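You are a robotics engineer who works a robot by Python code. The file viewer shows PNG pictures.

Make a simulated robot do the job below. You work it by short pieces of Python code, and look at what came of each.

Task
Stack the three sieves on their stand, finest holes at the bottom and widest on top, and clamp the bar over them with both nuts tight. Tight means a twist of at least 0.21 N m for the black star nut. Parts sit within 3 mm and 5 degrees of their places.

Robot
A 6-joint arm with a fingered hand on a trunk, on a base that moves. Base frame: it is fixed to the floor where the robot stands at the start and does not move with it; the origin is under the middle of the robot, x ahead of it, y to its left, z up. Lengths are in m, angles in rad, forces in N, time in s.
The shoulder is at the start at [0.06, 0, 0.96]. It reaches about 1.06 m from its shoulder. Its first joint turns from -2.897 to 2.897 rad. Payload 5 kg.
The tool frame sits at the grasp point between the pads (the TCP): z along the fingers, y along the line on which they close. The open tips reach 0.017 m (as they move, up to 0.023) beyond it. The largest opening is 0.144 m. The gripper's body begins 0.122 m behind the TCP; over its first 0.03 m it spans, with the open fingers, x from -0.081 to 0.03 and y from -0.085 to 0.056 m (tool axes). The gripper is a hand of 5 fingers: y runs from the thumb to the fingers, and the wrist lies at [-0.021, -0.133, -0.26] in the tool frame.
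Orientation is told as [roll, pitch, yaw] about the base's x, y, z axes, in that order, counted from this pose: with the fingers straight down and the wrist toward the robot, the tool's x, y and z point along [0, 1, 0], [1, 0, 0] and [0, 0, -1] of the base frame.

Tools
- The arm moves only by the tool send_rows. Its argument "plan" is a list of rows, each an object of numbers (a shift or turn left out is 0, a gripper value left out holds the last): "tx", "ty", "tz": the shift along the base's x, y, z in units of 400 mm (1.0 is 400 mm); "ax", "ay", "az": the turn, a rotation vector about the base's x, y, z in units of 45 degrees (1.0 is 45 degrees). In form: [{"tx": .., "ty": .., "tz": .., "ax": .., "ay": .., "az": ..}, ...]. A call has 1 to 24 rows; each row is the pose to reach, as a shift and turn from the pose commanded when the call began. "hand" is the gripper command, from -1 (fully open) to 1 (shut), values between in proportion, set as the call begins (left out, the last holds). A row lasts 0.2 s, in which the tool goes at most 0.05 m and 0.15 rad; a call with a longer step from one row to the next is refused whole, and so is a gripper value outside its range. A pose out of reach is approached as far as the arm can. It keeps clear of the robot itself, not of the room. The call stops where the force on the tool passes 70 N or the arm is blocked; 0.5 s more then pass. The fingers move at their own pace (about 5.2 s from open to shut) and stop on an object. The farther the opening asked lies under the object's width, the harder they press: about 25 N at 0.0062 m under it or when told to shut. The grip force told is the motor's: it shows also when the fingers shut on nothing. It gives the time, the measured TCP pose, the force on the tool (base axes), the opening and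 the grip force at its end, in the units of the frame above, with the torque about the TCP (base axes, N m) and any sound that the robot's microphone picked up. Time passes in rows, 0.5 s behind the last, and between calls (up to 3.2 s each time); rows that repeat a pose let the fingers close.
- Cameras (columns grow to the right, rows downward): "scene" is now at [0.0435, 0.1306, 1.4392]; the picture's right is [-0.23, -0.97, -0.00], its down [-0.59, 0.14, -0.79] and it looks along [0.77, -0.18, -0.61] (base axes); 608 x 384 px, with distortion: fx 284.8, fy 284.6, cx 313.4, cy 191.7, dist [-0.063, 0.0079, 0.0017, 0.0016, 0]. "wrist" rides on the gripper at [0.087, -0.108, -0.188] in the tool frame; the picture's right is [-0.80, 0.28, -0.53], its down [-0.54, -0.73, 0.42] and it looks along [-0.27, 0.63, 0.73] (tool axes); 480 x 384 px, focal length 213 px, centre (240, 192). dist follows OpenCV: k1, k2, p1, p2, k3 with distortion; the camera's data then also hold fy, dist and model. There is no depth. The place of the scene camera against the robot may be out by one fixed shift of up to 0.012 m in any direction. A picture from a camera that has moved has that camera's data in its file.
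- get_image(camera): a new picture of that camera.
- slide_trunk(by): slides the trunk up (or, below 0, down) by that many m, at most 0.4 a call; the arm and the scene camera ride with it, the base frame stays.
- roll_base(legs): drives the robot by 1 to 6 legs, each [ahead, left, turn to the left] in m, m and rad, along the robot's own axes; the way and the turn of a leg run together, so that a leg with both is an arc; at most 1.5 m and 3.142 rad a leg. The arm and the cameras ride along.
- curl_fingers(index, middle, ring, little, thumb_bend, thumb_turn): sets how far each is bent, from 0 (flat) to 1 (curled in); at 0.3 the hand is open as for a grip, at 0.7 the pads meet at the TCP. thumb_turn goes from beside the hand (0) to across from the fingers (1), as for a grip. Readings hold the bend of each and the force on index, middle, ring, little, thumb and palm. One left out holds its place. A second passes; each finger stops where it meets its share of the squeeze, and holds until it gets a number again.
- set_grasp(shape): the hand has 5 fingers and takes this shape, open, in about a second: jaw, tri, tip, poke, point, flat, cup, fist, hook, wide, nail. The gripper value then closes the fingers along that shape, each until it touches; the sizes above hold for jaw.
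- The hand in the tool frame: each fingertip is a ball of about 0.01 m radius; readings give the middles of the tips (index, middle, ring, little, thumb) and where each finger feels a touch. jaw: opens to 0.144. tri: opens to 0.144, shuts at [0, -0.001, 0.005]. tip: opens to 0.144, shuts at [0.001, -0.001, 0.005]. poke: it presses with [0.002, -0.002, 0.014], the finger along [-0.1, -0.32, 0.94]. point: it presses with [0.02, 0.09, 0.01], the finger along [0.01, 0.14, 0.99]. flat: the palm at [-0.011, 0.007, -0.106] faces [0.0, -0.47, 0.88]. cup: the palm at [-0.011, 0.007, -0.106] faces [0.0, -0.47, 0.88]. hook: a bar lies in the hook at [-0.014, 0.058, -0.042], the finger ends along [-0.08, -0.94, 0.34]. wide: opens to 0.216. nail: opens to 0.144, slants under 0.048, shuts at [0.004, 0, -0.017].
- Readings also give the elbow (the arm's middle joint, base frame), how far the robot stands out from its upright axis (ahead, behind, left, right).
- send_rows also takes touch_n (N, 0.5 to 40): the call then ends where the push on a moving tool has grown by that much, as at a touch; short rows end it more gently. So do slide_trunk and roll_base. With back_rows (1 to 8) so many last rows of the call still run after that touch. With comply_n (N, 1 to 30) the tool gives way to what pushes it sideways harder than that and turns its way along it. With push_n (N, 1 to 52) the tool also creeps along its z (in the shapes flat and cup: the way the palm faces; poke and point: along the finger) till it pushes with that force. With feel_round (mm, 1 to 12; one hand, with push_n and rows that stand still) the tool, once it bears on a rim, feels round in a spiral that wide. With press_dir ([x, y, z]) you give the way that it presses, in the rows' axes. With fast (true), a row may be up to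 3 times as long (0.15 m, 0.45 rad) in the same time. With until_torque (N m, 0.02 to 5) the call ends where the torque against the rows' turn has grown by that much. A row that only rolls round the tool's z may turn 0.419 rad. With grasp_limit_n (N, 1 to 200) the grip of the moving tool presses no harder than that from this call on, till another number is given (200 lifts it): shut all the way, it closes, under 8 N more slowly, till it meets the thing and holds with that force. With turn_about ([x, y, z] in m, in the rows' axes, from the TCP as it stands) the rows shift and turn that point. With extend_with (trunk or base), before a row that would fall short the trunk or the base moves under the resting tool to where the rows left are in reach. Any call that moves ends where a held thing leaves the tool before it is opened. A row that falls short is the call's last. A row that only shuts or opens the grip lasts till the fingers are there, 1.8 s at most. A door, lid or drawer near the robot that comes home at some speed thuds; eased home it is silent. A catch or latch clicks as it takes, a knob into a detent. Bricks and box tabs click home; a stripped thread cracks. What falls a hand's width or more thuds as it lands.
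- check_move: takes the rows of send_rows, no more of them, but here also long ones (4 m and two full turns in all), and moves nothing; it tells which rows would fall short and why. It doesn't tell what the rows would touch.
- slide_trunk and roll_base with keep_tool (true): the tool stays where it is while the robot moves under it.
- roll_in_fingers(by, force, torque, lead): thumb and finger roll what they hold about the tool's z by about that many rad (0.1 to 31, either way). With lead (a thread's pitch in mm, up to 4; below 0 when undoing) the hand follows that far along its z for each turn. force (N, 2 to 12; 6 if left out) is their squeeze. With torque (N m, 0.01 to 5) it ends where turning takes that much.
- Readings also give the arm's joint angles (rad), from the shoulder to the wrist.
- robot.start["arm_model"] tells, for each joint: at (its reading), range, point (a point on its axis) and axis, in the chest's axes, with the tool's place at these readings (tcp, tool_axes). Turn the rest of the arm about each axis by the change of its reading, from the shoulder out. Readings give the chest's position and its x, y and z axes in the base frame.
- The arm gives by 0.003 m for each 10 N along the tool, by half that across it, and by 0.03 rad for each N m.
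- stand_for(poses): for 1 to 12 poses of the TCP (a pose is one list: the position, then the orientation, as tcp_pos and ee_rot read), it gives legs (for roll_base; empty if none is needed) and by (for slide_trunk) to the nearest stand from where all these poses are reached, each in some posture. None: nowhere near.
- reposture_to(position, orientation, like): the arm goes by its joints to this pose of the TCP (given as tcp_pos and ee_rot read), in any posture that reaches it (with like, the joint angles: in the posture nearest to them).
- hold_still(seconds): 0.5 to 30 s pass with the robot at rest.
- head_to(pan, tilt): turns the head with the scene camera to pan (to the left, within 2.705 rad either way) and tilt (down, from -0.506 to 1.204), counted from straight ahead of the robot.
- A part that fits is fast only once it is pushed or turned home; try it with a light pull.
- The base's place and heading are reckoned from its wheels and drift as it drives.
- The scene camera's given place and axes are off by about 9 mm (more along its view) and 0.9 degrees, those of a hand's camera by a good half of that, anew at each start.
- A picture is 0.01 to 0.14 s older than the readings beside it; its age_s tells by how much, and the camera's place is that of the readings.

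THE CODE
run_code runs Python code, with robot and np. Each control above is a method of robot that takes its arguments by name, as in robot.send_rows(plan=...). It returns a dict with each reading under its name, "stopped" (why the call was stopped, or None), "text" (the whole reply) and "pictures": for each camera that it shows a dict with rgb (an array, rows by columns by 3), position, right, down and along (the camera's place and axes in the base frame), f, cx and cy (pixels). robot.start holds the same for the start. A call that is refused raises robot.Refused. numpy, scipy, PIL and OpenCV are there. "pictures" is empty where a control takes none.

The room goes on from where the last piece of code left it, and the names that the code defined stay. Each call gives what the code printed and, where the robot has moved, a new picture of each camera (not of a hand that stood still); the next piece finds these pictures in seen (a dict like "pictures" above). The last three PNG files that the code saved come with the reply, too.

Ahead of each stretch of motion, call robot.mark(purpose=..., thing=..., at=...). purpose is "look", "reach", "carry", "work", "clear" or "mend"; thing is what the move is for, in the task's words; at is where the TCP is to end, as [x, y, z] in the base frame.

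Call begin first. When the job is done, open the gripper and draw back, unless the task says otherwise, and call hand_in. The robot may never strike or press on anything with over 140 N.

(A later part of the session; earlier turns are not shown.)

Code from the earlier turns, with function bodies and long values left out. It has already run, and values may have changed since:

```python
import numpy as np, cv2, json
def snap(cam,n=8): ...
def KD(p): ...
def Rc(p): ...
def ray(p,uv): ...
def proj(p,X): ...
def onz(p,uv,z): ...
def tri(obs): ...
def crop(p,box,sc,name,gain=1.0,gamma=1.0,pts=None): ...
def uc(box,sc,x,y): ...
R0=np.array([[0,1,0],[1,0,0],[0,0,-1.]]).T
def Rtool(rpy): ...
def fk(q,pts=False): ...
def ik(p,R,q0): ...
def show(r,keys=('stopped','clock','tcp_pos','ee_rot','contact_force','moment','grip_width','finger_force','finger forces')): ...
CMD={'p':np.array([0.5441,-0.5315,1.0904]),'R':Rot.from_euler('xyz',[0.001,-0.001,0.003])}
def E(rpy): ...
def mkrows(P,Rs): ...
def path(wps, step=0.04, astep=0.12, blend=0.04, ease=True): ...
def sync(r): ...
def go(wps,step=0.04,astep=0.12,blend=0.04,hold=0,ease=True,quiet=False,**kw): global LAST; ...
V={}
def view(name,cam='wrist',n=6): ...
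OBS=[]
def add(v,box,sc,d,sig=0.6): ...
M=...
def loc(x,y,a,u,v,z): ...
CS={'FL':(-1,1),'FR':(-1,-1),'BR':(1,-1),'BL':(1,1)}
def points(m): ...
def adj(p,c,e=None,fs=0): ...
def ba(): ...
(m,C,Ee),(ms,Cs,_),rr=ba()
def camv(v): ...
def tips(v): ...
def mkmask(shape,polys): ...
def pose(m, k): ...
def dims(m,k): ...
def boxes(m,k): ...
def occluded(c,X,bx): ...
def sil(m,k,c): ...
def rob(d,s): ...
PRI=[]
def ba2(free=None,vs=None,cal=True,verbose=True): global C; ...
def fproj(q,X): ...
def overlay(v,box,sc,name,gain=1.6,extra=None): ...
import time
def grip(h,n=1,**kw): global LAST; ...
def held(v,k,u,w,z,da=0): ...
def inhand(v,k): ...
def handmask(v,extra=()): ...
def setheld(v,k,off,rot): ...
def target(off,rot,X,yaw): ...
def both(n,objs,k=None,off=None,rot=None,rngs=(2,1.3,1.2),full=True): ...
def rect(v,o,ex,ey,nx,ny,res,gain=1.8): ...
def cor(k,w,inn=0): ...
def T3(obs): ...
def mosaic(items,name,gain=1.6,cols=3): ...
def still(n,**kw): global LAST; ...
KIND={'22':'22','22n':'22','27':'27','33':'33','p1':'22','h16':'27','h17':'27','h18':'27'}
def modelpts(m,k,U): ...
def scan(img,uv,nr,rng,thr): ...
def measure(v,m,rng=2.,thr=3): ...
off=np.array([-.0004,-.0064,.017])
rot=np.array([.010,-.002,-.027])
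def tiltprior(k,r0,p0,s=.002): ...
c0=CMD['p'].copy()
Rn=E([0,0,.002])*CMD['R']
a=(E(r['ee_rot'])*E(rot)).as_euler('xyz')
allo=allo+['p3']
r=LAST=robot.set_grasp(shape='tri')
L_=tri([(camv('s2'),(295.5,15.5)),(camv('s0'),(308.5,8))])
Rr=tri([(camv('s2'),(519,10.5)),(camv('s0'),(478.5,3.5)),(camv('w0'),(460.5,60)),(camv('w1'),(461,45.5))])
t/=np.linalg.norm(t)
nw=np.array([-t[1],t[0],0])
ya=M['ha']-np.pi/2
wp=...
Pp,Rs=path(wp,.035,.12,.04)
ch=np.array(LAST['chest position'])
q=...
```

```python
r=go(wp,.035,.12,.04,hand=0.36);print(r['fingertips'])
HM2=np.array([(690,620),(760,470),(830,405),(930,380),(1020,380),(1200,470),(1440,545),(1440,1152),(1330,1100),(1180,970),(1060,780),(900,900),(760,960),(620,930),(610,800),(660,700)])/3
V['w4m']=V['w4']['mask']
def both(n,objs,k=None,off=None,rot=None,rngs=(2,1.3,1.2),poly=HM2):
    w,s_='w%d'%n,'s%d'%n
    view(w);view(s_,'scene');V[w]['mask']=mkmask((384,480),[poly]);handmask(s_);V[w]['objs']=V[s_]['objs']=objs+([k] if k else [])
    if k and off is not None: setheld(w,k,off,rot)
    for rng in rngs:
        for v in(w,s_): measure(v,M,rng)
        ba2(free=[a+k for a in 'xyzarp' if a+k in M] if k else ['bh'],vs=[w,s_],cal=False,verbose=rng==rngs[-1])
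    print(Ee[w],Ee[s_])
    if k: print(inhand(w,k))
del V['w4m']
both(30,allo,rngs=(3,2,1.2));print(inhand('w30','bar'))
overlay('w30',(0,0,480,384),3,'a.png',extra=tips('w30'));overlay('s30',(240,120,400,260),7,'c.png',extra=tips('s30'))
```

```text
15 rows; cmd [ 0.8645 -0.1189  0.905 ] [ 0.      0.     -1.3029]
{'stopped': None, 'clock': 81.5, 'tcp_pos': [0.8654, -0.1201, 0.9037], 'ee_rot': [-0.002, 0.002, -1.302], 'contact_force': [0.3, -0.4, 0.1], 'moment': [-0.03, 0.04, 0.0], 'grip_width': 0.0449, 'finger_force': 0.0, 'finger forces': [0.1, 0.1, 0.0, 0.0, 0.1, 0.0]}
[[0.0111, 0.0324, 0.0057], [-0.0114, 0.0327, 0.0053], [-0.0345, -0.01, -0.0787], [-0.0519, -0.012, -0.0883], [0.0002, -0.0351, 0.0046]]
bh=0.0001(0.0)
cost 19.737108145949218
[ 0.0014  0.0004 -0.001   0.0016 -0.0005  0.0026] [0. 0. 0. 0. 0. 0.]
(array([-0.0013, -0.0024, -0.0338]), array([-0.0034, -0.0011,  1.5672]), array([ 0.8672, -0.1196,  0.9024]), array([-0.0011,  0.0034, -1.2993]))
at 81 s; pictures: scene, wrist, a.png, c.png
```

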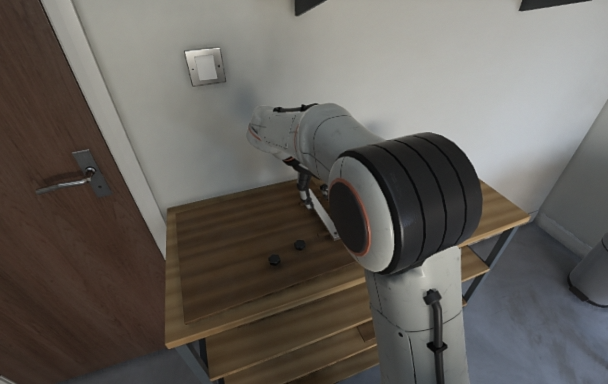

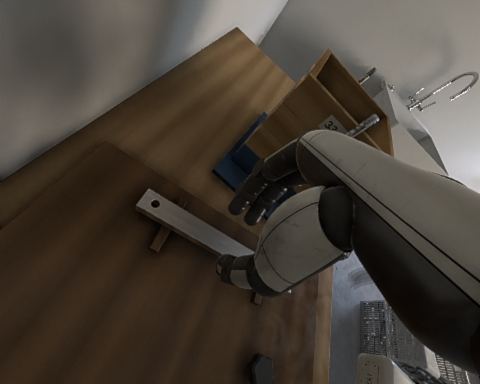

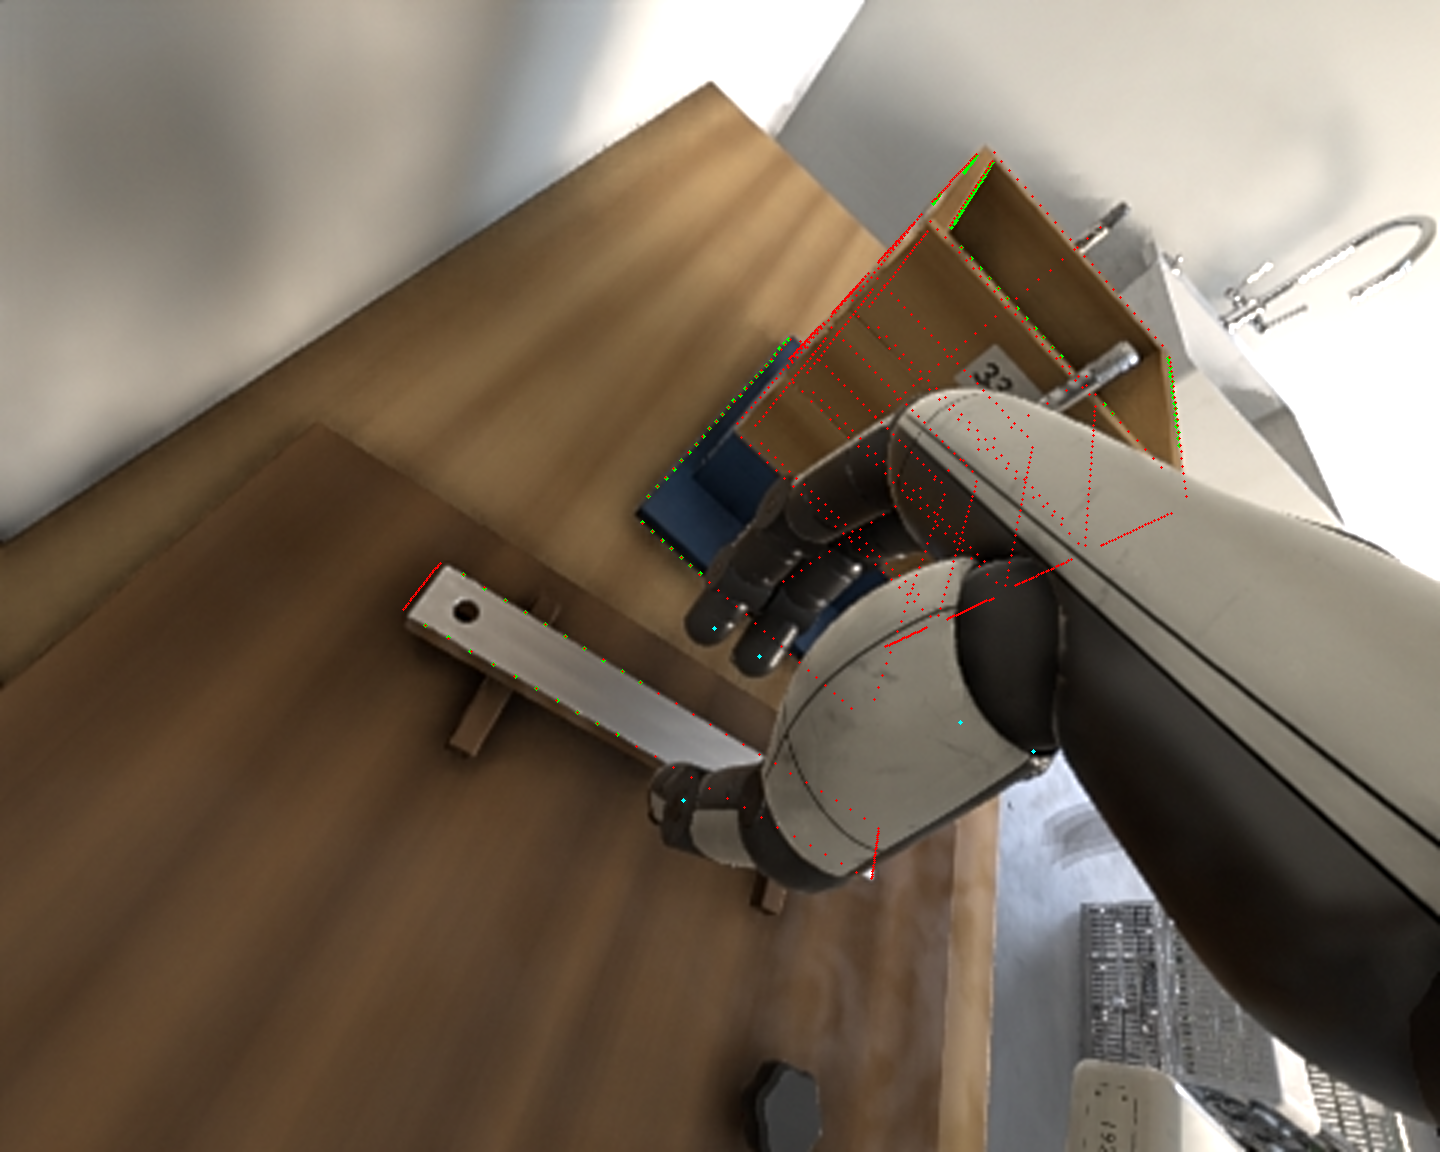

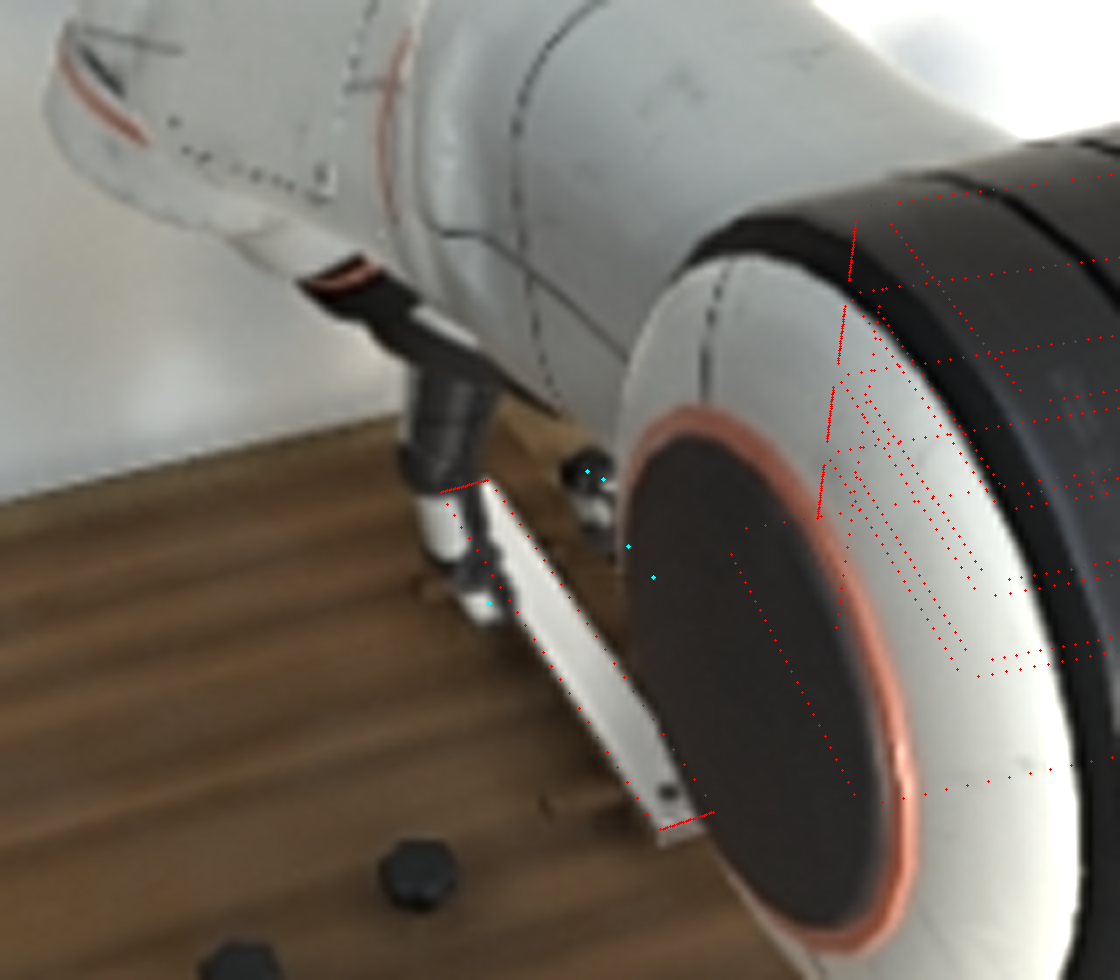

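```python
add('w30',(0,0),3,{'holeF':(466,611)},.4);add('w30',(0,0),3,{'rodL':(1133,352),'rodR':(1126,205),'matBR':(316,424),'tabBR':(711,82)},.8)
gb=np.array([M['hx']-.001,M['hy']-.0002,0.870])
r=go([(gb,[0,0,ya])],step=0.015,touch_n=6)
if not r['stopped']:
    view('w31a')
    r=grip(1,grasp_limit_n=15)
    p=view('w31');crop(p,(100,130,340,330),5,'b.png',1.6)
```

```text
4 rows; cmd [ 0.8635 -0.1191  0.87  ] [ 0.      0.     -1.3029]
{'stopped': None, 'clock': 83.4, 'tcp_pos': [0.8641, -0.1192, 0.8706], 'ee_rot': [-0.002, 0.002, -1.302], 'contact_force': [0.7, 0.3, 0.2], 'moment': [-0.02, 0.02, -0.01], 'grip_width': 0.0449, 'finger_force': 0.1, 'finger forces': [0.0, 0.0, 0.0, 0.1, 0.0, 0.0]}
{'stopped': None, 'clock': 85.1, 'tcp_pos': [0.8639, -0.1196, 0.8703], 'ee_rot': [-0.002, 0.002, -1.302], 'contact_force': [0.4, -0.2, -1.0], 'moment': [0.01, 0.02, 0.02], 'grip_width': 0.0192, 'finger_force': 15.7, 'finger forces': [7.2, 6.8, 0.1, 0.1, 13.8, 0.0]}
[[0.012, 0.02, 0.0049], [-0.0129, 0.0206, 0.0052], [-0.036, -0.0103, -0.0858], [-0.0506, -0.0098, -0.0941], [-0.0001, -0.0196, 0.0045]] ['touch: [[0.0127, 0.0122, 0.0048], [-0.013, 0.0113, 0.0056], -, -, [0.0002, -0.0125, 0.0039]]']
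at 85 s; pictures: scene, wrist, b.png
```

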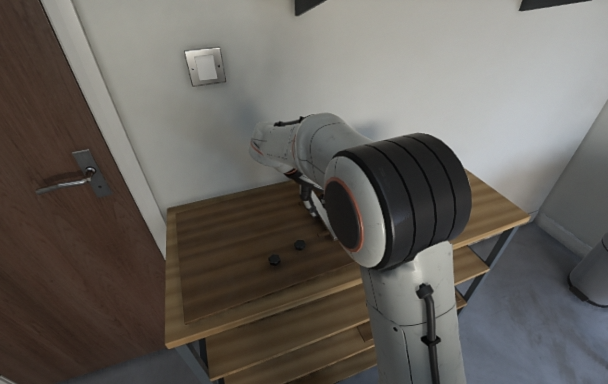

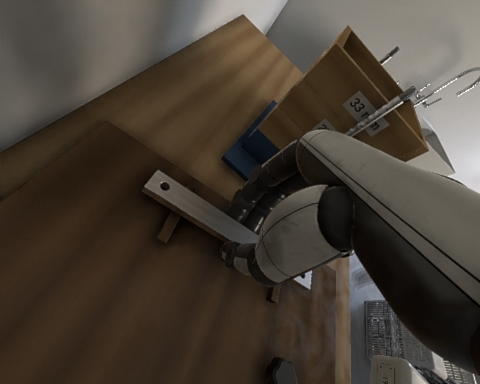

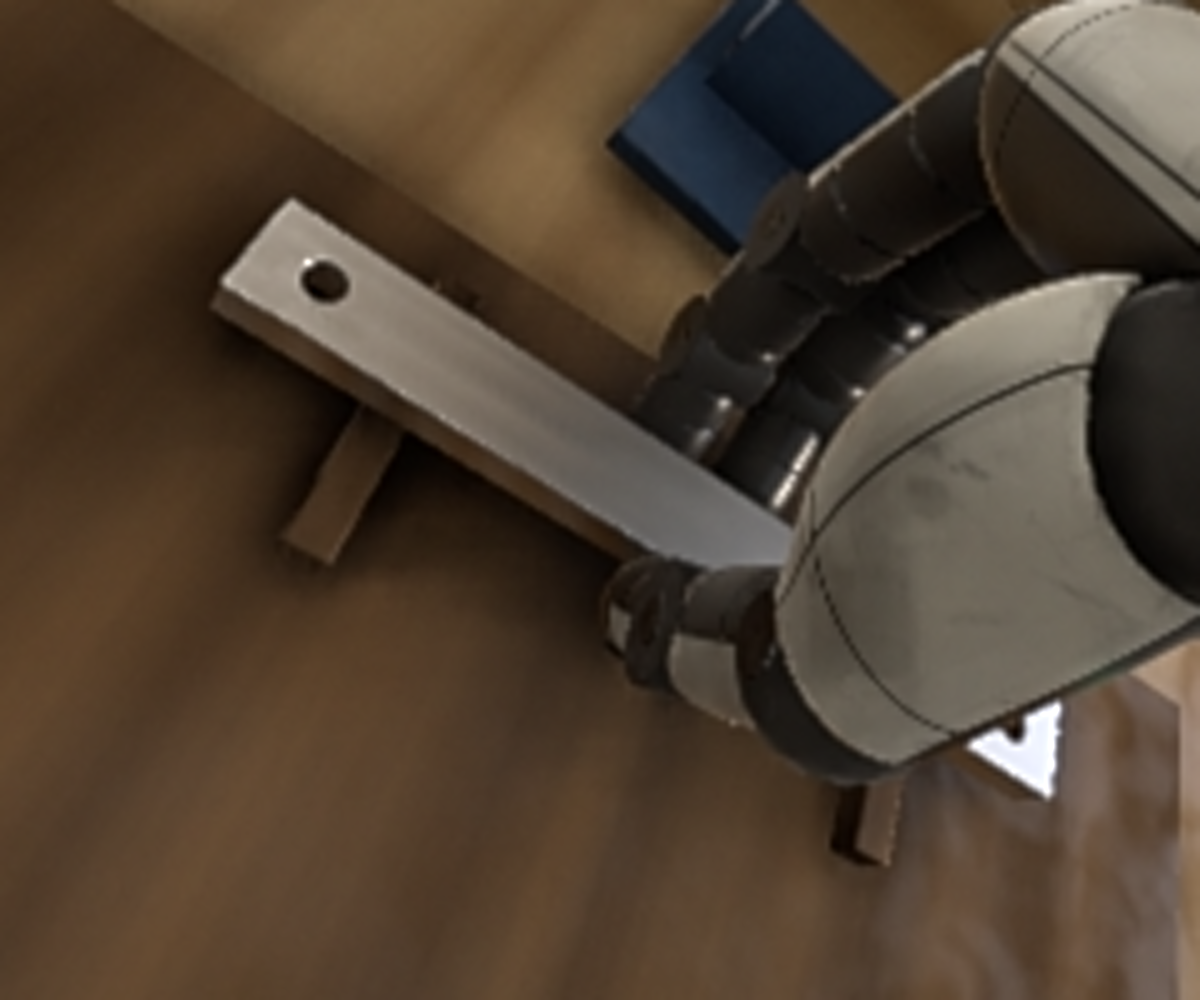

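```python
robot.mark(purpose='carry',thing='the bar',at=[0.874,-0.330,1.031])
r=go([(gb+[0,0,.04],[0,0,ya]),([0.85,-0.112,0.95],[0,0,-1.22])],step=0.022,blend=.02)
p=view('w32');crop(p,(100,130,340,330),5,'a.png',1.6);print([l for l in r['text'].split('\n') if 'touch' in l])
if not r['stopped'] and r['grip_width']>.016:
    r=go([([0.83,-0.11,1.075],[0,0,-.75]),([0.85,-0.24,1.08],[0,0,-.1]),([M['sx']-.012,M['sy']+.002,1.075],[0,0,M['sa']])],step=0.033,astep=.11,blend=.04)
    p=view('w33');crop(p,(80,150,340,384),5,'b.png',1.6)
    p=view('s33','scene');crop(p,(330,70,480,250),7,'c.png',1.4)
```

```text
6 rows; cmd [ 0.85  -0.112  0.95 ] [ 0.    0.   -1.22]
{'stopped': None, 'clock': 86.7, 'tcp_pos': [0.8514, -0.1135, 0.9505], 'ee_rot': [0.0, -0.002, -1.228], 'contact_force': [0.1, 1.0, -1.2], 'moment': [-0.01, 0.01, 0.01], 'grip_width': 0.0192, 'finger_force': 14.9, 'finger forces': [7.2, 7.0, 0.1, 0.0, 14.0, 0.0]}
['touch: [[0.0124, 0.0119, 0.0055], [-0.0127, 0.0124, 0.0051], -, -, [-0.0004, -0.0119, 0.0033]]']
15 rows; cmd [ 0.8622 -0.3279  1.075 ] [0.     0.     0.1037]
{'stopped': None, 'clock': 90.5, 'tcp_pos': [0.863, -0.3294, 1.0736], 'ee_rot': [0.004, 0.001, 0.099], 'contact_force': [-0.1, -0.2, -1.5], 'moment': [0.01, -0.03, 0.01], 'grip_width': 0.0192, 'finger_force': 14.9, 'finger forces': [7.1, 6.9, 0.0, 0.0, 14.0, 0.0]}
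at 91 s; pictures: scene, wrist, a.png, b.png, c.png
```

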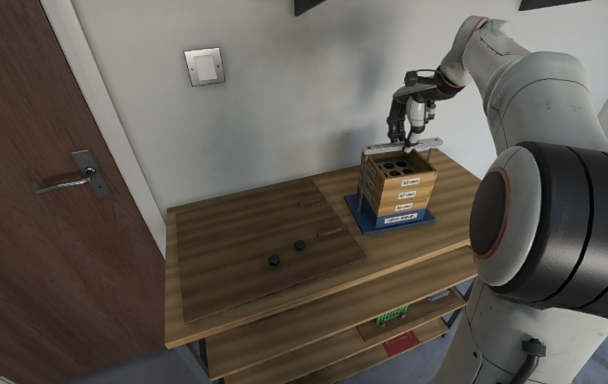

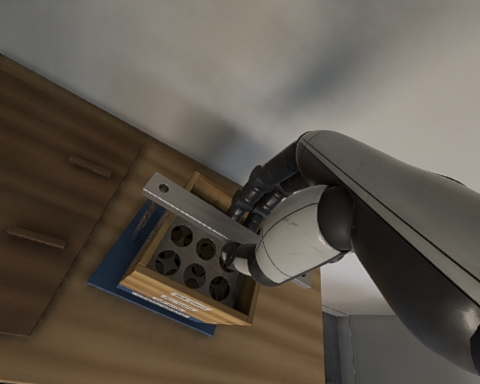

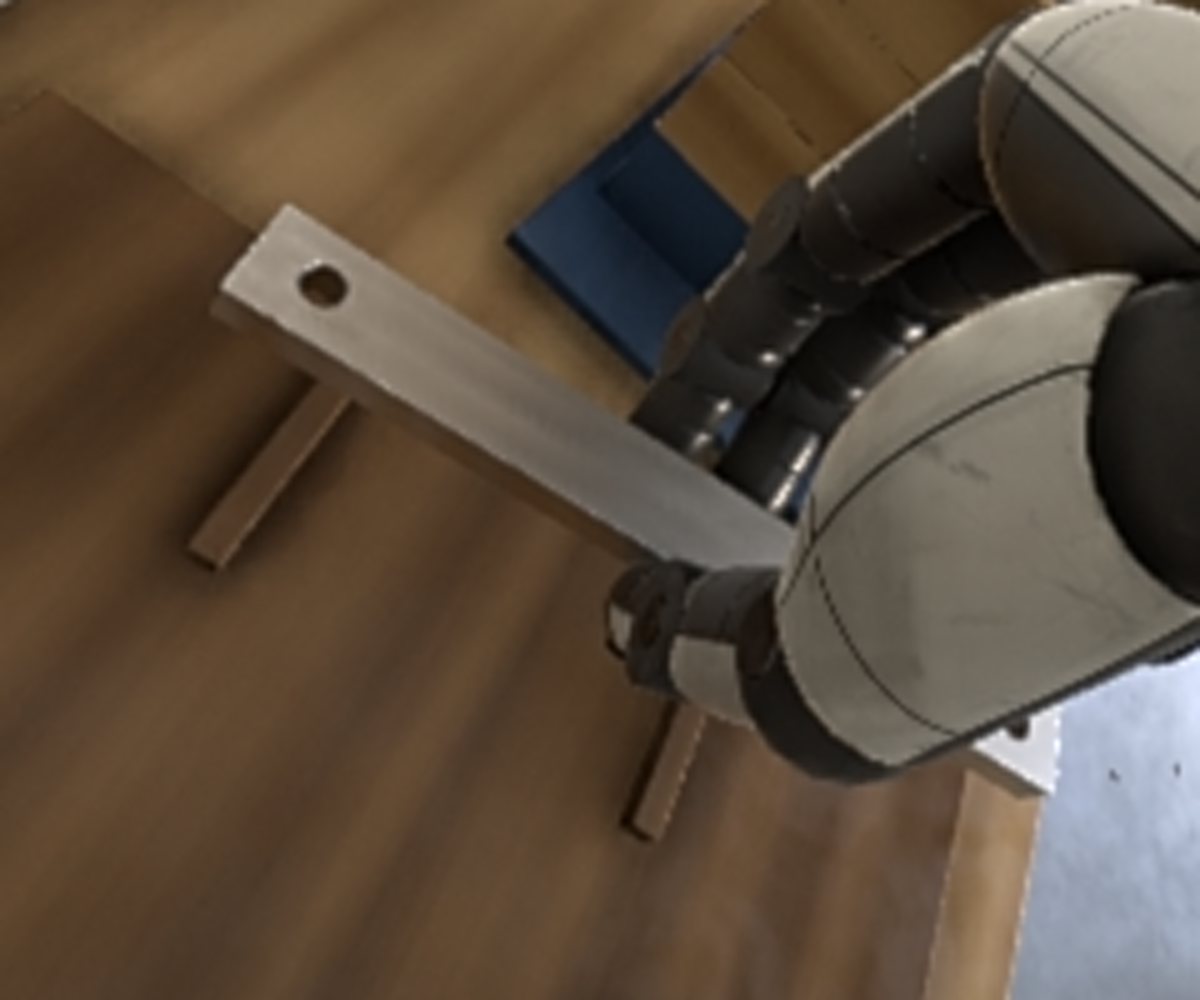

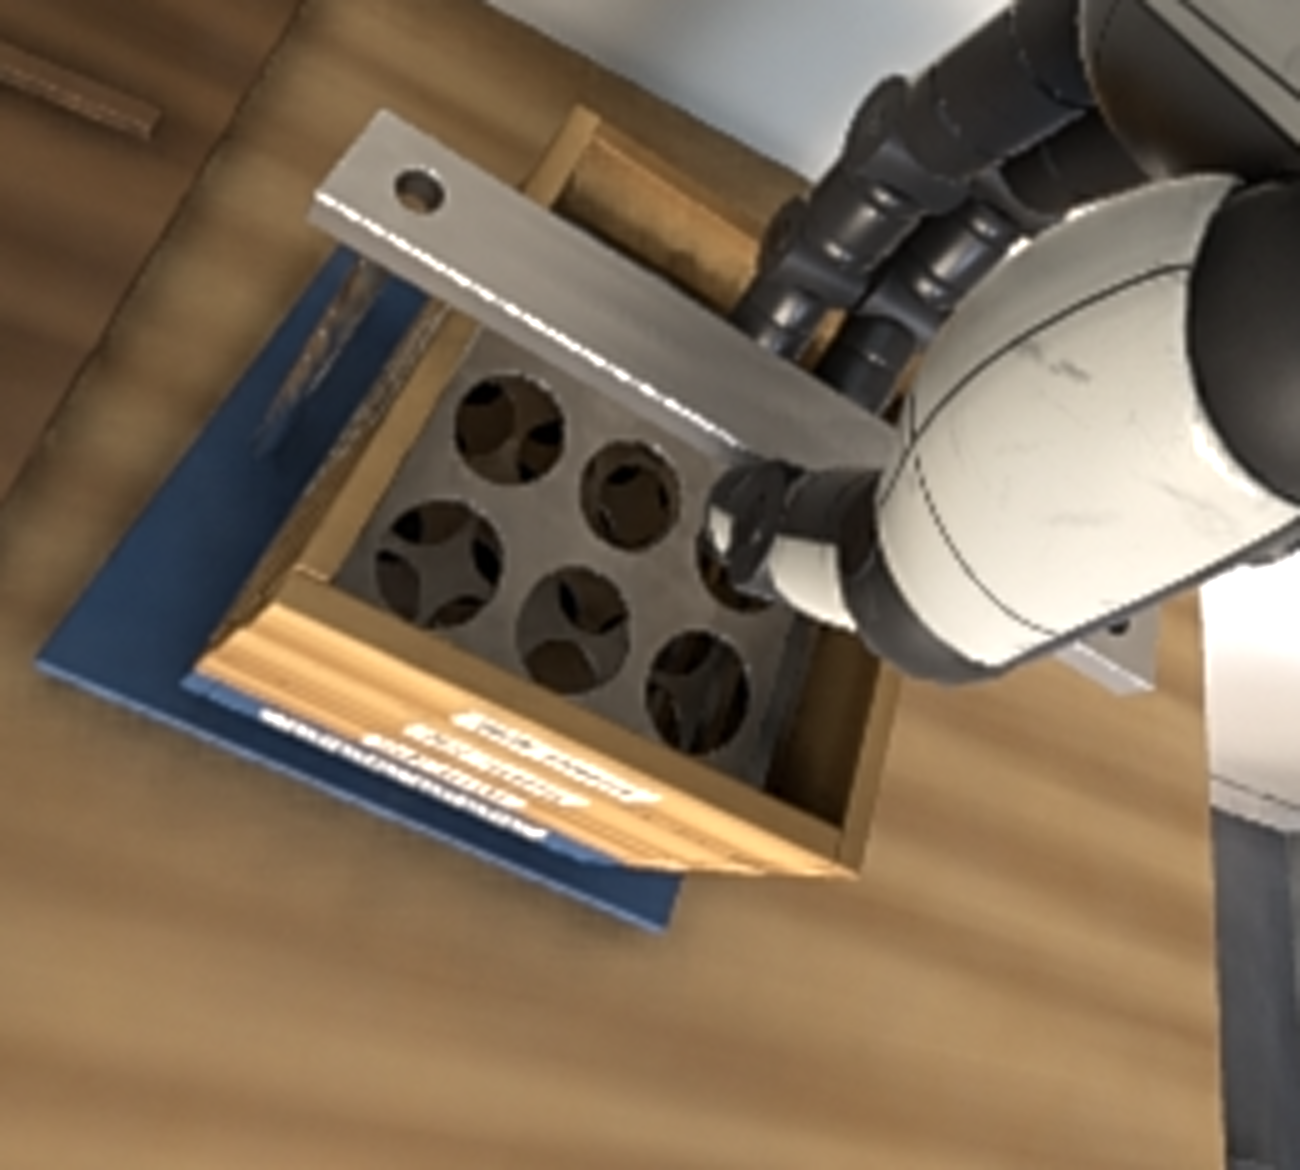

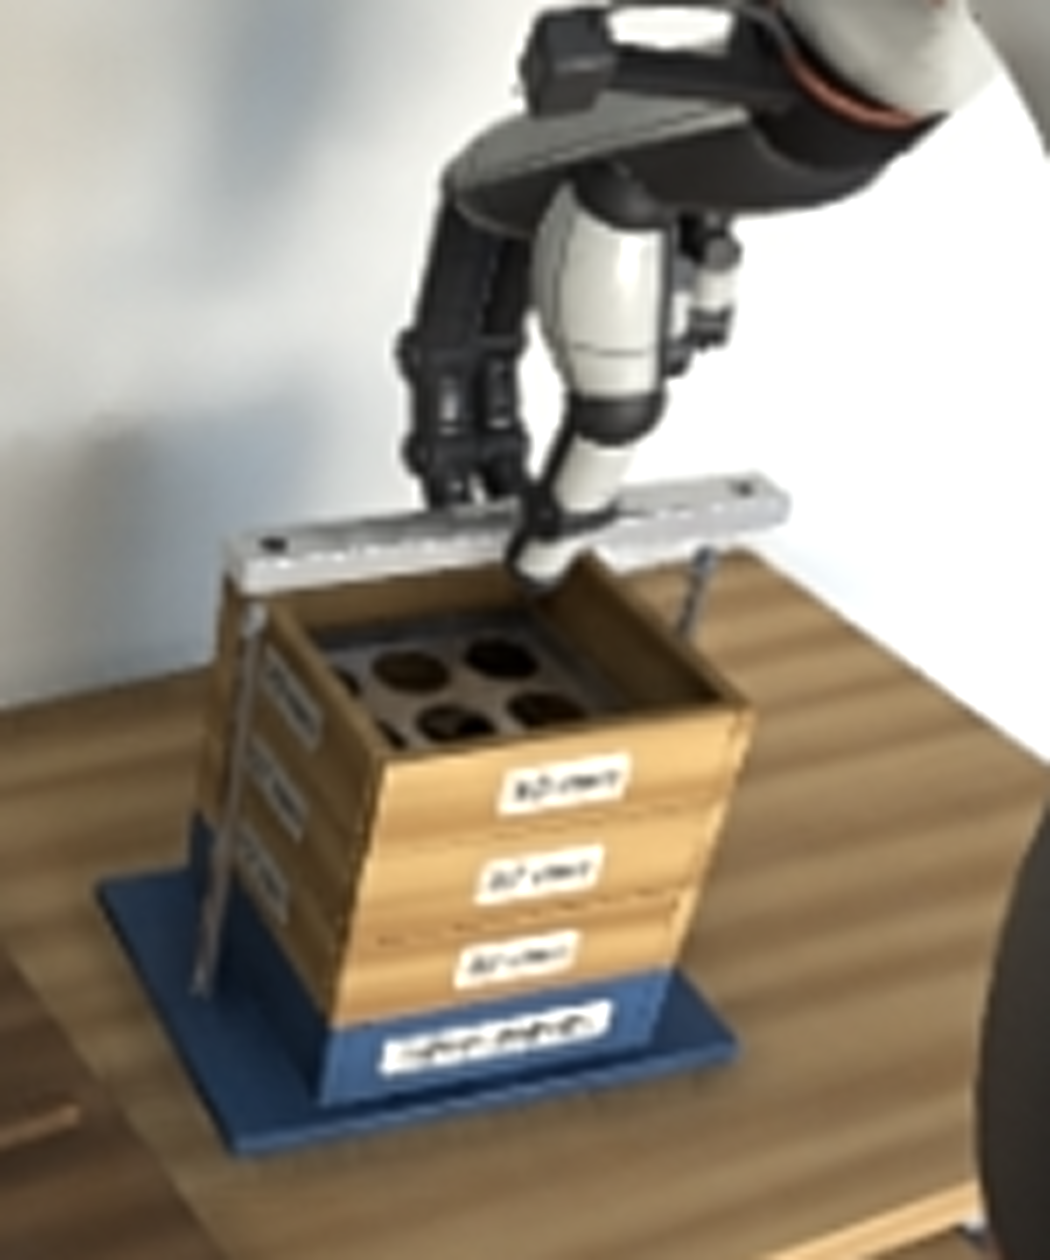

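```python
HM3=np.array([(680,640),(760,470),(830,405),(930,380),(1020,380),(1200,470),(1440,545),(1440,1152),(1330,1100),(1180,970),(1060,765),(920,815),(810,865),(750,835),(690,810),(655,770),(665,720),(770,722),(775,700)])/3
stack=['pan','base','rods','p1','p2','p3']
for v in('w31','w32','w33'): V[v]['mask']=mkmask((384,480),[HM3]);V[v]['objs']=stack+['bar'+v[1:]]
handmask('s33');V['s33']['objs']=stack+['bar33']
V['w31a']['mask']=mkmask((384,480),[HM2]);V['w31a']['objs']=stack+['bar']
boff=np.array([0,0,-.0015]);brot=np.array([0,0,np.pi/2])
for v in('w31','w32','w33'): setheld(v,'bar'+v[1:],boff,brot)
for a in 'rp': M.pop(a+'bar31')
PRI.append(lambda m:(m['zbar31']-m['hz'])/.0003)
_pts=points
def points(m):
    P=_pts(m)
    for k in m:
        if k.startswith('xbar'):
            o,R=pose(m,k[1:]);P[k[1:]+'L']=o+R[:,0]*m['rs'];P[k[1:]+'R']=o-R[:,0]*m['rs']
            for c,(u,w) in CS.items(): P[k[1:]+c]=o+R@[u*m['bl'],w*m['bw'],0]
    return P
add('w31',(100,130),5,{'bar31L':(325,281)},.3);add('w32',(100,130),5,{'bar32L':(323,285)},.3);add('w33',(80,150),5,{'bar33L':(419,190)},.3)
add('s33',(330,70),7,{'bar33L':(274,543),'bar33R':(745,488)},.35)
add('w31',(100,130),5,{'bar31FL':(1052,799)},.6);add('w32',(100,130),5,{'bar32FL':(1055,795)},.6);add('w33',(80,150),5,{'bar33FL':(1156,689)},.6)
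nv=['w30','w31a','w31','w32','w33','s33']
for rng in(3,1.5,1.2):
    for v in nv: measure(v,M,rng)
    ba2(free=[k for k in M if 'bar3' in k],vs=nv,cal=False,verbose=rng<1.3)
P=points(M)
vl=['w8','w9','w13','w18','w19','w20','w21','w26','w27','w30','w31','w32']
mosaic([(v,P['rodL'],12,14,[P['rodL'],P['rodL']-[0,0,.01]]) for v in vl],'a.png',1.4,cols=4)
vr=['w1','w2','w3','w19','w30','w31','w32','s2','s14','s19','s27','s33']
mosaic([(v,P['rodR'],12,14,[P['rodR'],P['rodR']-[0,0,.01]]) for v in vr],'b.png',1.4,cols=4)
import os;os.remove('/tmp/t.png')
overlay('w33',(80,150,340,384),5,'c.png')
```

```text
xbar31=0.8639(0.4) ybar31=-0.1217(0.4) zbar31=0.8684(0.3) abar31=0.2526(2.5) xbar32=0.8462(0.3) ybar32=-0.0987(1.4) zbar32=0.9855(2.2) rbar32=-0.1222(36.0) pbar32=-0.2503(13.9) abar32=0.4957(8.3) xbar33=0.8655(0.4) ybar33=-0.3317(0.3) zbar33=1.0744(0.5) rbar33=0.0413(17.6) pbar33=-0.0130(4.7) abar33=1.6831(3.8)
cost 154.52608996358757
w8 [232, 63, 256, 87] 14
w9 [200, 106, 224, 130] 14
w13 [218, 83, 242, 107] 14
w18 [212, 91, 236, 115] 14
w19 [180, 142, 204, 166] 14
w20 [187, 131, 211, 155] 14
w21 [188, 124, 212, 148] 14
w26 [163, 161, 187, 185] 14
w27 [165, 155, 189, 179] 14
w30 [363, 104, 387, 128] 14
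w31 [401, 75, 425, 99] 14
w32 [317, 128, 341, 152] 14
w1 [220, 67, 244, 91] 14
w2 [265, 173, 289, 197] 14
w3 [387, 314, 411, 338] 14
w19 [343, 255, 367, 279] 14
w30 [363, 56, 387, 80] 14
w31 [385, 36, 409, 60] 14
w32 [337, 84, 361, 108] 14
s2 [418, 136, 442, 160] 14
s14 [418, 136, 442, 160] 14
s19 [418, 136, 442, 160] 14
s27 [419, 136, 443, 160] 14
s33 [418, 136, 442, 160] 14
at 91 s; pictures: a.png, b.png, c.png
```

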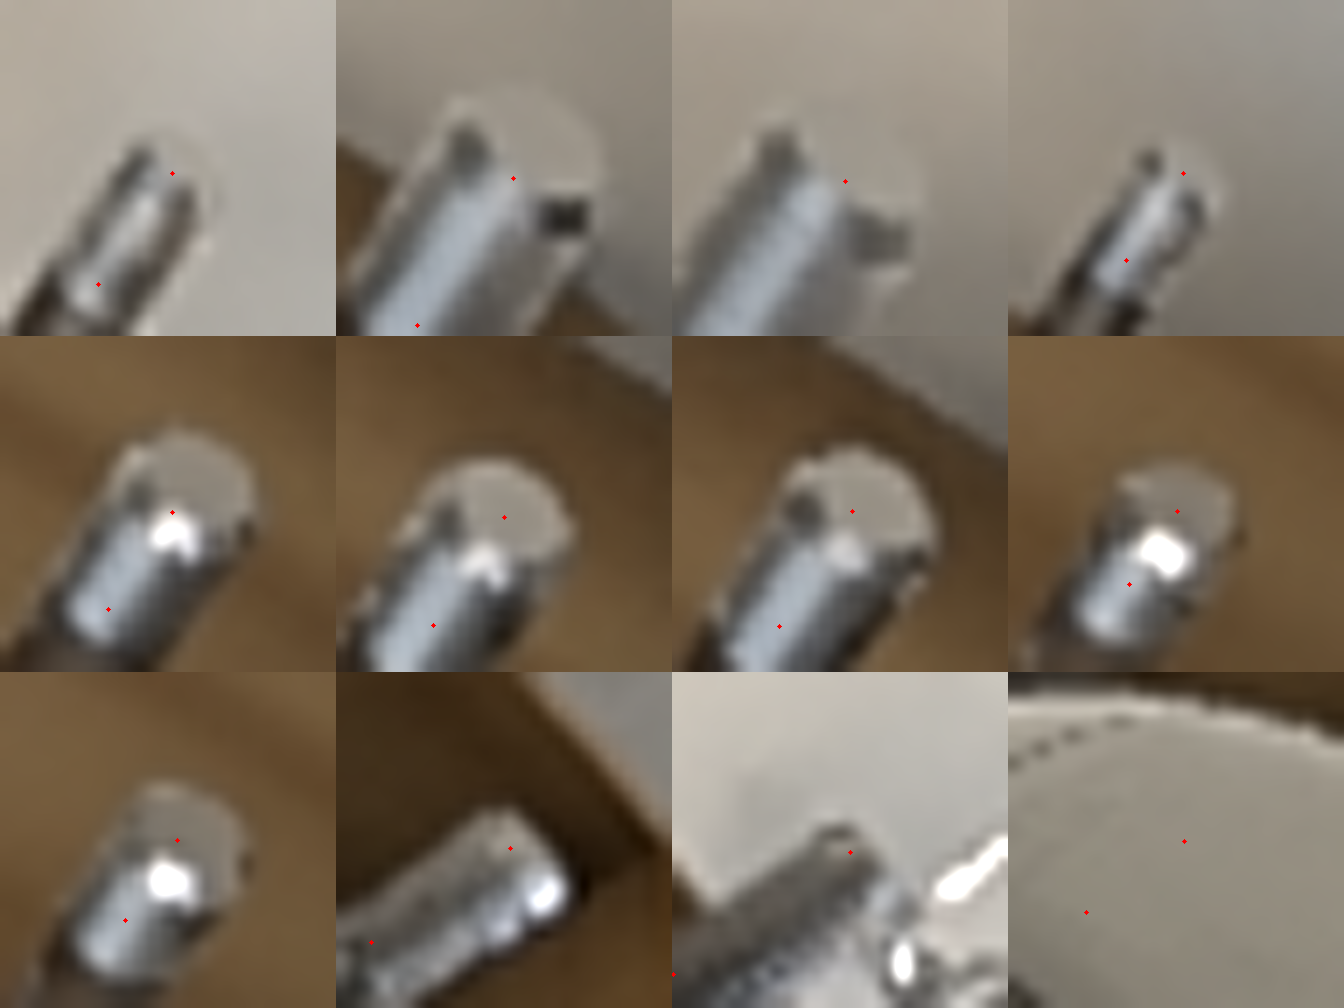

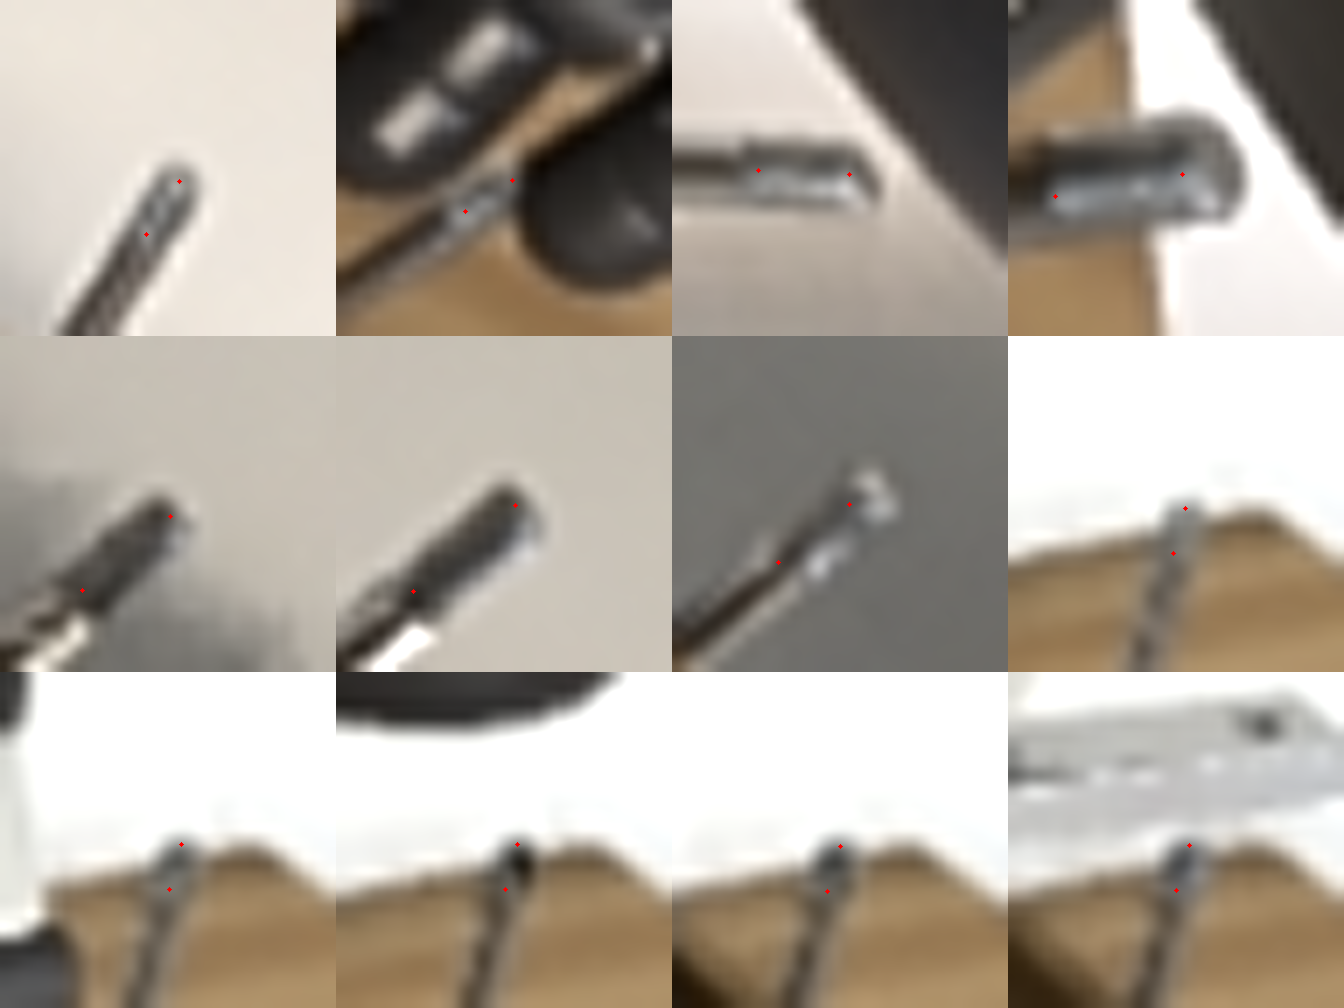

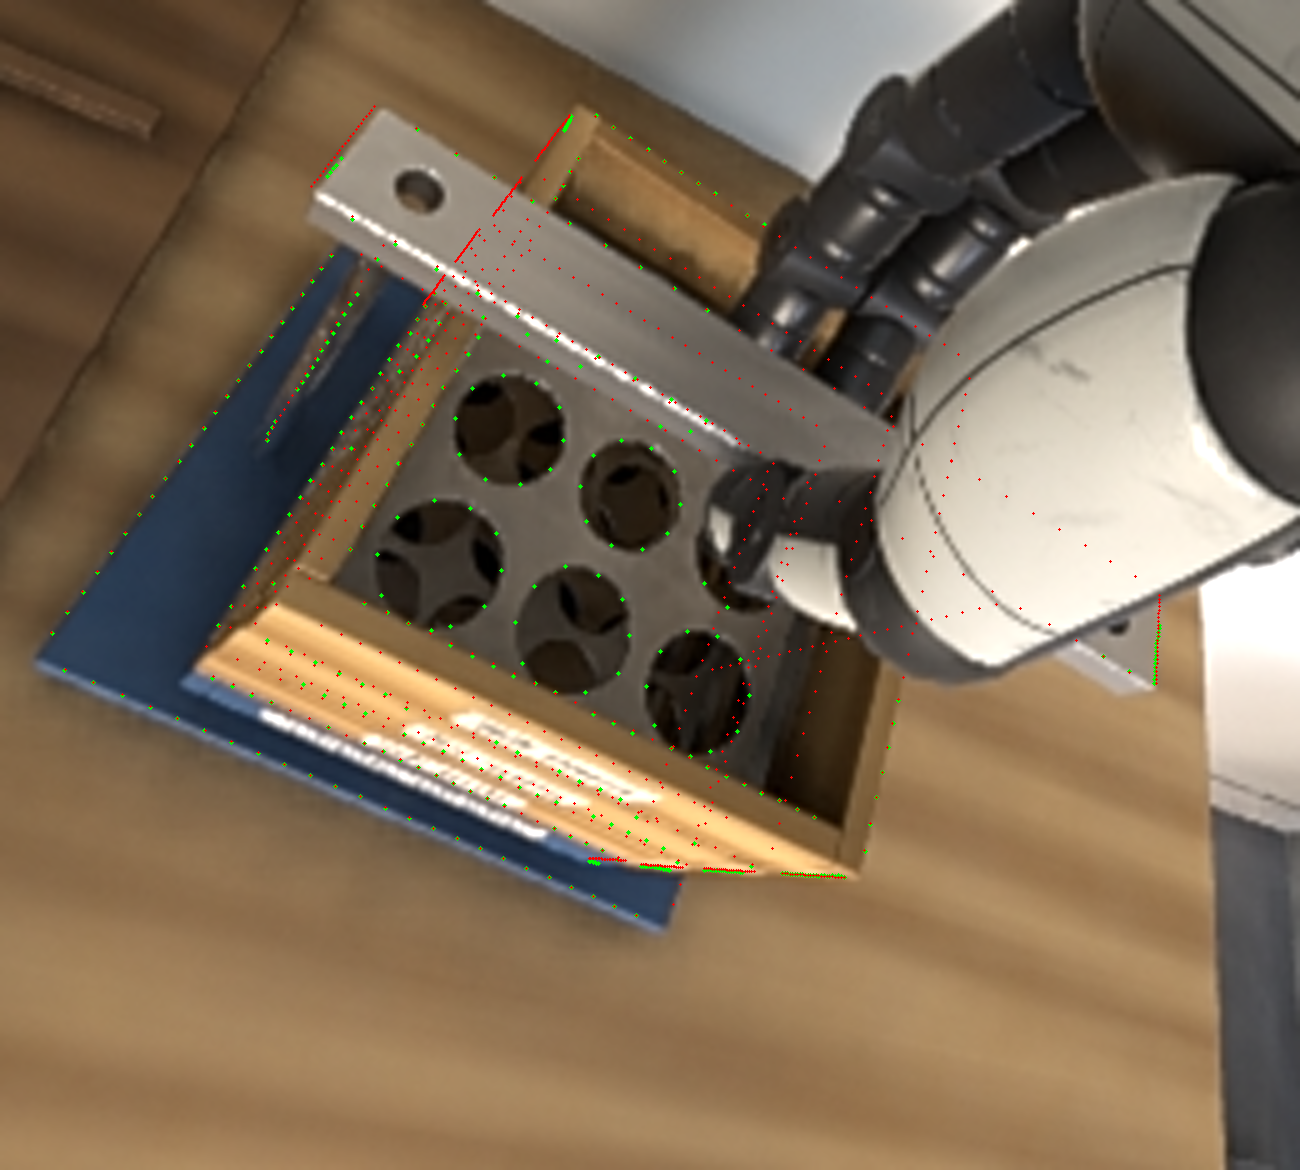

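```python
def addm(v,box,i,xy,key,sig=.5,cols=4,sz=336,sc=14): add(v,box,sc,{key:(xy[0]-sz*(i%cols),xy[1]-sz*(i//cols))},sig)
OBS[:]=[o for o in OBS if not(o[1] in('rodL','rodR') and o[0] in('w2','w3','w30')) and not o[1].startswith('bar32') and o[1] not in('rodLb','rodRb')]
for v,b,i,xy in[('w8',(232,63),0,(177,167)),('w9',(200,106),1,(528,158)),('w13',(218,83),2,(850,176)),('w18',(212,91),3,(1184,175)),('w19',(180,142),4,(187,492)),('w20',(187,131),5,(502,520)),('w21',(188,124),6,(864,508)),('w26',(163,161),7,(1180,512)),('w27',(165,155),8,(186,837)),('w30',(363,104),9,(520,853))]: addm(v,b,i,xy,'rodL')
for v,b,i,xy in[('w1',(220,67),0,(179,179)),('w2',(265,173),1,(509,182)),('w3',(387,314),2,(858,177)),('w19',(343,255),3,(1198,166)),('w30',(363,56),4,(171,513)),('w31',(385,36),5,(520,504)),('w32',(337,84),6,(873,494))]: addm(v,b,i,xy,'rodR')
for a in 'xyzarp': M.pop(a+'bar32')
V['w32']['objs']=stack;V['w32']['mask']=mkmask((384,480),[HM3,[(140,192),(157,168),(262,235),(230,245)]])
PRI.extend([lambda m:np.array([m['bl']-.110,m['bw']-.012,m['rs']-.095,m['W']-.15,m['PW']-.15])/.0001,lambda m:m['rbar33']/.005])
M.update(bl=.110,bw=.012,rbar33=0.)
use=['w1','w2','w3','w4','w5','w7','w8','w9','w11','w13','w14','w18','w19','w20','w21','w22','w25','w26','w27','w28','w30','w31a','w31','w32','w33','s2','s4','s14','s22','s28','s33']
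for v in('w9','w13','w19','w20','w21','w26','w27','w25'): V[v]['skip']=['h'+v[1:]]
for v in('w22','s22','w25','w26','w27','w28','s28','w33','s33'): V[v]['skip']=list(V[v].get('skip',[]))+['p1']+(['p2'] if int(v[1:])>25 else [])
fr=[k for k in M if not(k[1]=='h' and k[2:].isdigit() and int(k[2:]) not in(7,8,11,18))] if 0 else [k for k in M if not(len(k)>2 and k[1]=='h' and k[2:].isdigit() and int(k[2:]) not in(7,8,11,18))]
t0=time.time()
for v in use: measure(v,M,1.4)
ba2(free=fr,vs=use);print(time.time()-t0)
print(inhand('w31','bar31'));print(inhand('w33','bar33'));print({v:Ee[v] for v in('w30','w31','w32','w33','w19','w20','s33')})
```

```text
x22=0.9169(0.4) y22=0.0323(0.4) a22=0.2350(1.8) x27=0.8691(0.5) y27=0.2058(0.4) a27=0.2699(1.2) x33=0.6918(0.5) y33=0.1565(0.4) a33=0.3047(1.4) W=0.1499(0.1) zt=0.8964(1.0) zb=0.8551(1.0) sx=0.8725(0.4) sy=-0.3289(0.3) sa=0.1058(1.2) PW=0.1499(0.1) pz=0.8943(1.0) bx=0.0835(0.1) by=0.1148(0.1) bz=0.8503(1.1) rs=0.0950(0.1) rz=1.0444(1.0) hx=0.8619(0.4) hy=-0.1178(0.3) ha=0.2700(1.2) hz=0.8695(1.0) nLx=0.7103(1.0) nLy=0.0228(1.1) nRx=0.7501(1.1) nRy=-0.0440(1.0) nz=0.8651(2.3) m1x=0.6990(1.4) m1y=-0.2144(1.6) m2x=1.0524(1.0) m2y=-0.1158(1.0) tx=1.2063(2.9) ty=-0.6538(5.2) tz=0.8424(1.0) x22n=0.8468(0.4) y22n=0.0245(0.4) a22n=0.2623(1.4) t=0.0079(0.0) pt=0.0082(0.2) bl=0.1102(0.1) bw=0.0121(0.0) bh=0.0001(0.0) xh7=0.8384(0.4) yh7=0.0045(0.4) zh7=0.9686(1.1) ah7=0.2436(1.7) rh7=0.0037(2.7) ph7=-0.0130(2.7) xh8=0.7652(0.5) yh8=-0.3417(0.4) zh8=0.9749(1.1) ah8=0.1019(2.0) rh8=0.0053(2.9) ph8=0.0002(3.0) xh11=0.8725(0.4) yh11=-0.3281(0.4) zh11=0.9412(1.1) rh11=0.0118(2.7) ph11=0.0024(2.9) ah11=0.1048(1.9) xp1=0.8716(0.4) yp1=-0.3286(0.4) zp1=0.9367(1.1) ap1=0.1041(1.9) fd=0.0466(0.1) g22=0.0305(0.0) g27=0.0305(0.0) g33=0.0406(0.1) d22=0.0106(0.0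) d27=0.0132(0.0) d33=0.0163(0.0) xh18=0.7660(0.5) yh18=-0.3425(0.4) zh18=1.0145(1.2) rh18=0.0051(3.1) ph18=0.0020(2.8) ah18=0.1003(2.0) xp2=0.8724(0.4) yp2=-0.3293(0.4) zp2=0.9783(1.1) ap2=0.1028(2.4) xp3=0.8723(0.4) yp3=-0.3299(0.4) zp3=1.0209(1.0) ap3=0.1077(1.7) xbar31=0.8625(0.4) ybar31=-0.1198(0.5) zbar31=0.8695(1.1) abar31=0.2504(2.7) xbar33=0.8638(0.5) ybar33=-0.3305(0.4) zbar33=1.0758(1.2) rbar33=0.0009(4.8) pbar33=-0.0087(4.9) abar33=1.6841(3.9)
cost 654.5616991182902
{'wrist': array([ 0.0019,  0.0015, -0.0054, -0.0036, -0.0007, -0.0029, -0.0015]), 'scene': array([ 0.002 ,  0.004 ,  0.0089, -0.0183, -0.0081, -0.0059, -0.0043])} [0.0006 0.0005 0.0008 0.0008 0.0007 0.0009 0.0009 0.001  0.0012 0.0016 0.0013 0.0014 0.0011 0.0019]
43.75010800361633
(array([-0.0002, -0.0014,  0.0001]), array([-0.0014, -0.0021,  1.552 ]), array([ 0.864 , -0.1196,  0.8694]), array([-0.0021,  0.0014, -1.3016]))
(array([ 0.0009, -0.0012,  0.0015]), array([-0.0002, -0.005 ,  1.5851]), array([ 0.8627, -0.3294,  1.0742]), array([0.0037, 0.0012, 0.099 ]))
{'w30': array([ 0.    ,  0.0003, -0.0006,  0.0002,  0.    , -0.0008]), 'w31': array([-0.    ,  0.0001, -0.001 , -0.0006, -0.0001,  0.0004]), 'w32': array([ 0.0001, -0.0003,  0.0006, -0.0013, -0.0005, -0.0007]), 'w33': array([-0.0002,  0.0001,  0.0006, -0.0003,  0.0001,  0.    ]), 'w19': array([-0.0002,  0.0003, -0.0001,  0.0004, -0.0002,  0.001 ]), 'w20': array([ 0.0005,  0.0003,  0.0008, -0.0002, -0.0006, -0.0006]), 's33': array([ 0.0001, -0.0001,  0.    , -0.0002, -0.0004,  0.0004])}
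at 91 s; pictures: none, as the robot has not moved
```

```python
boff=np.array([.0009,-.0012,.001]);brot=np.array([0,-.003,1.582])
tp,Rt=target(boff,brot,[M['sx'],M['sy'],M['rz']+.014],M['sa']+np.pi/2);print(tp,Rt.as_euler('xyz'))
r=go([(tp+[0,0,.008],Rt),(tp,Rt)],step=0.008,blend=.004)
p=view('w34',n=10);crop(p,(130,160,200,220),14,'a.png',1.6);crop(p,(265,245,335,305),14,'b.png',1.6)
p=view('s34','scene',n=10);crop(p,(350,125,450,175),13,'c.png',1.3)
```

```text
[ 0.8715 -0.3278  1.0574] [-0.003  -0.      0.0946]
5 rows; cmd [ 0.8715 -0.3278  1.0574] [-0.003  -0.      0.0946]
{'stopped': None, 'clock': 91.8, 'tcp_pos': [0.8733, -0.3276, 1.0557], 'ee_rot': [-0.004, 0.001, 0.095], 'contact_force': [-0.4, -0.2, -0.8], 'moment': [0.01, -0.01, 0.01], 'grip_width': 0.0192, 'finger_force': 15.3, 'finger forces': [7.2, 7.0, 0.0, 0.0, 14.0, 0.1]}
at 92 s; pictures: scene, wrist, a.png, b.png, c.png
```

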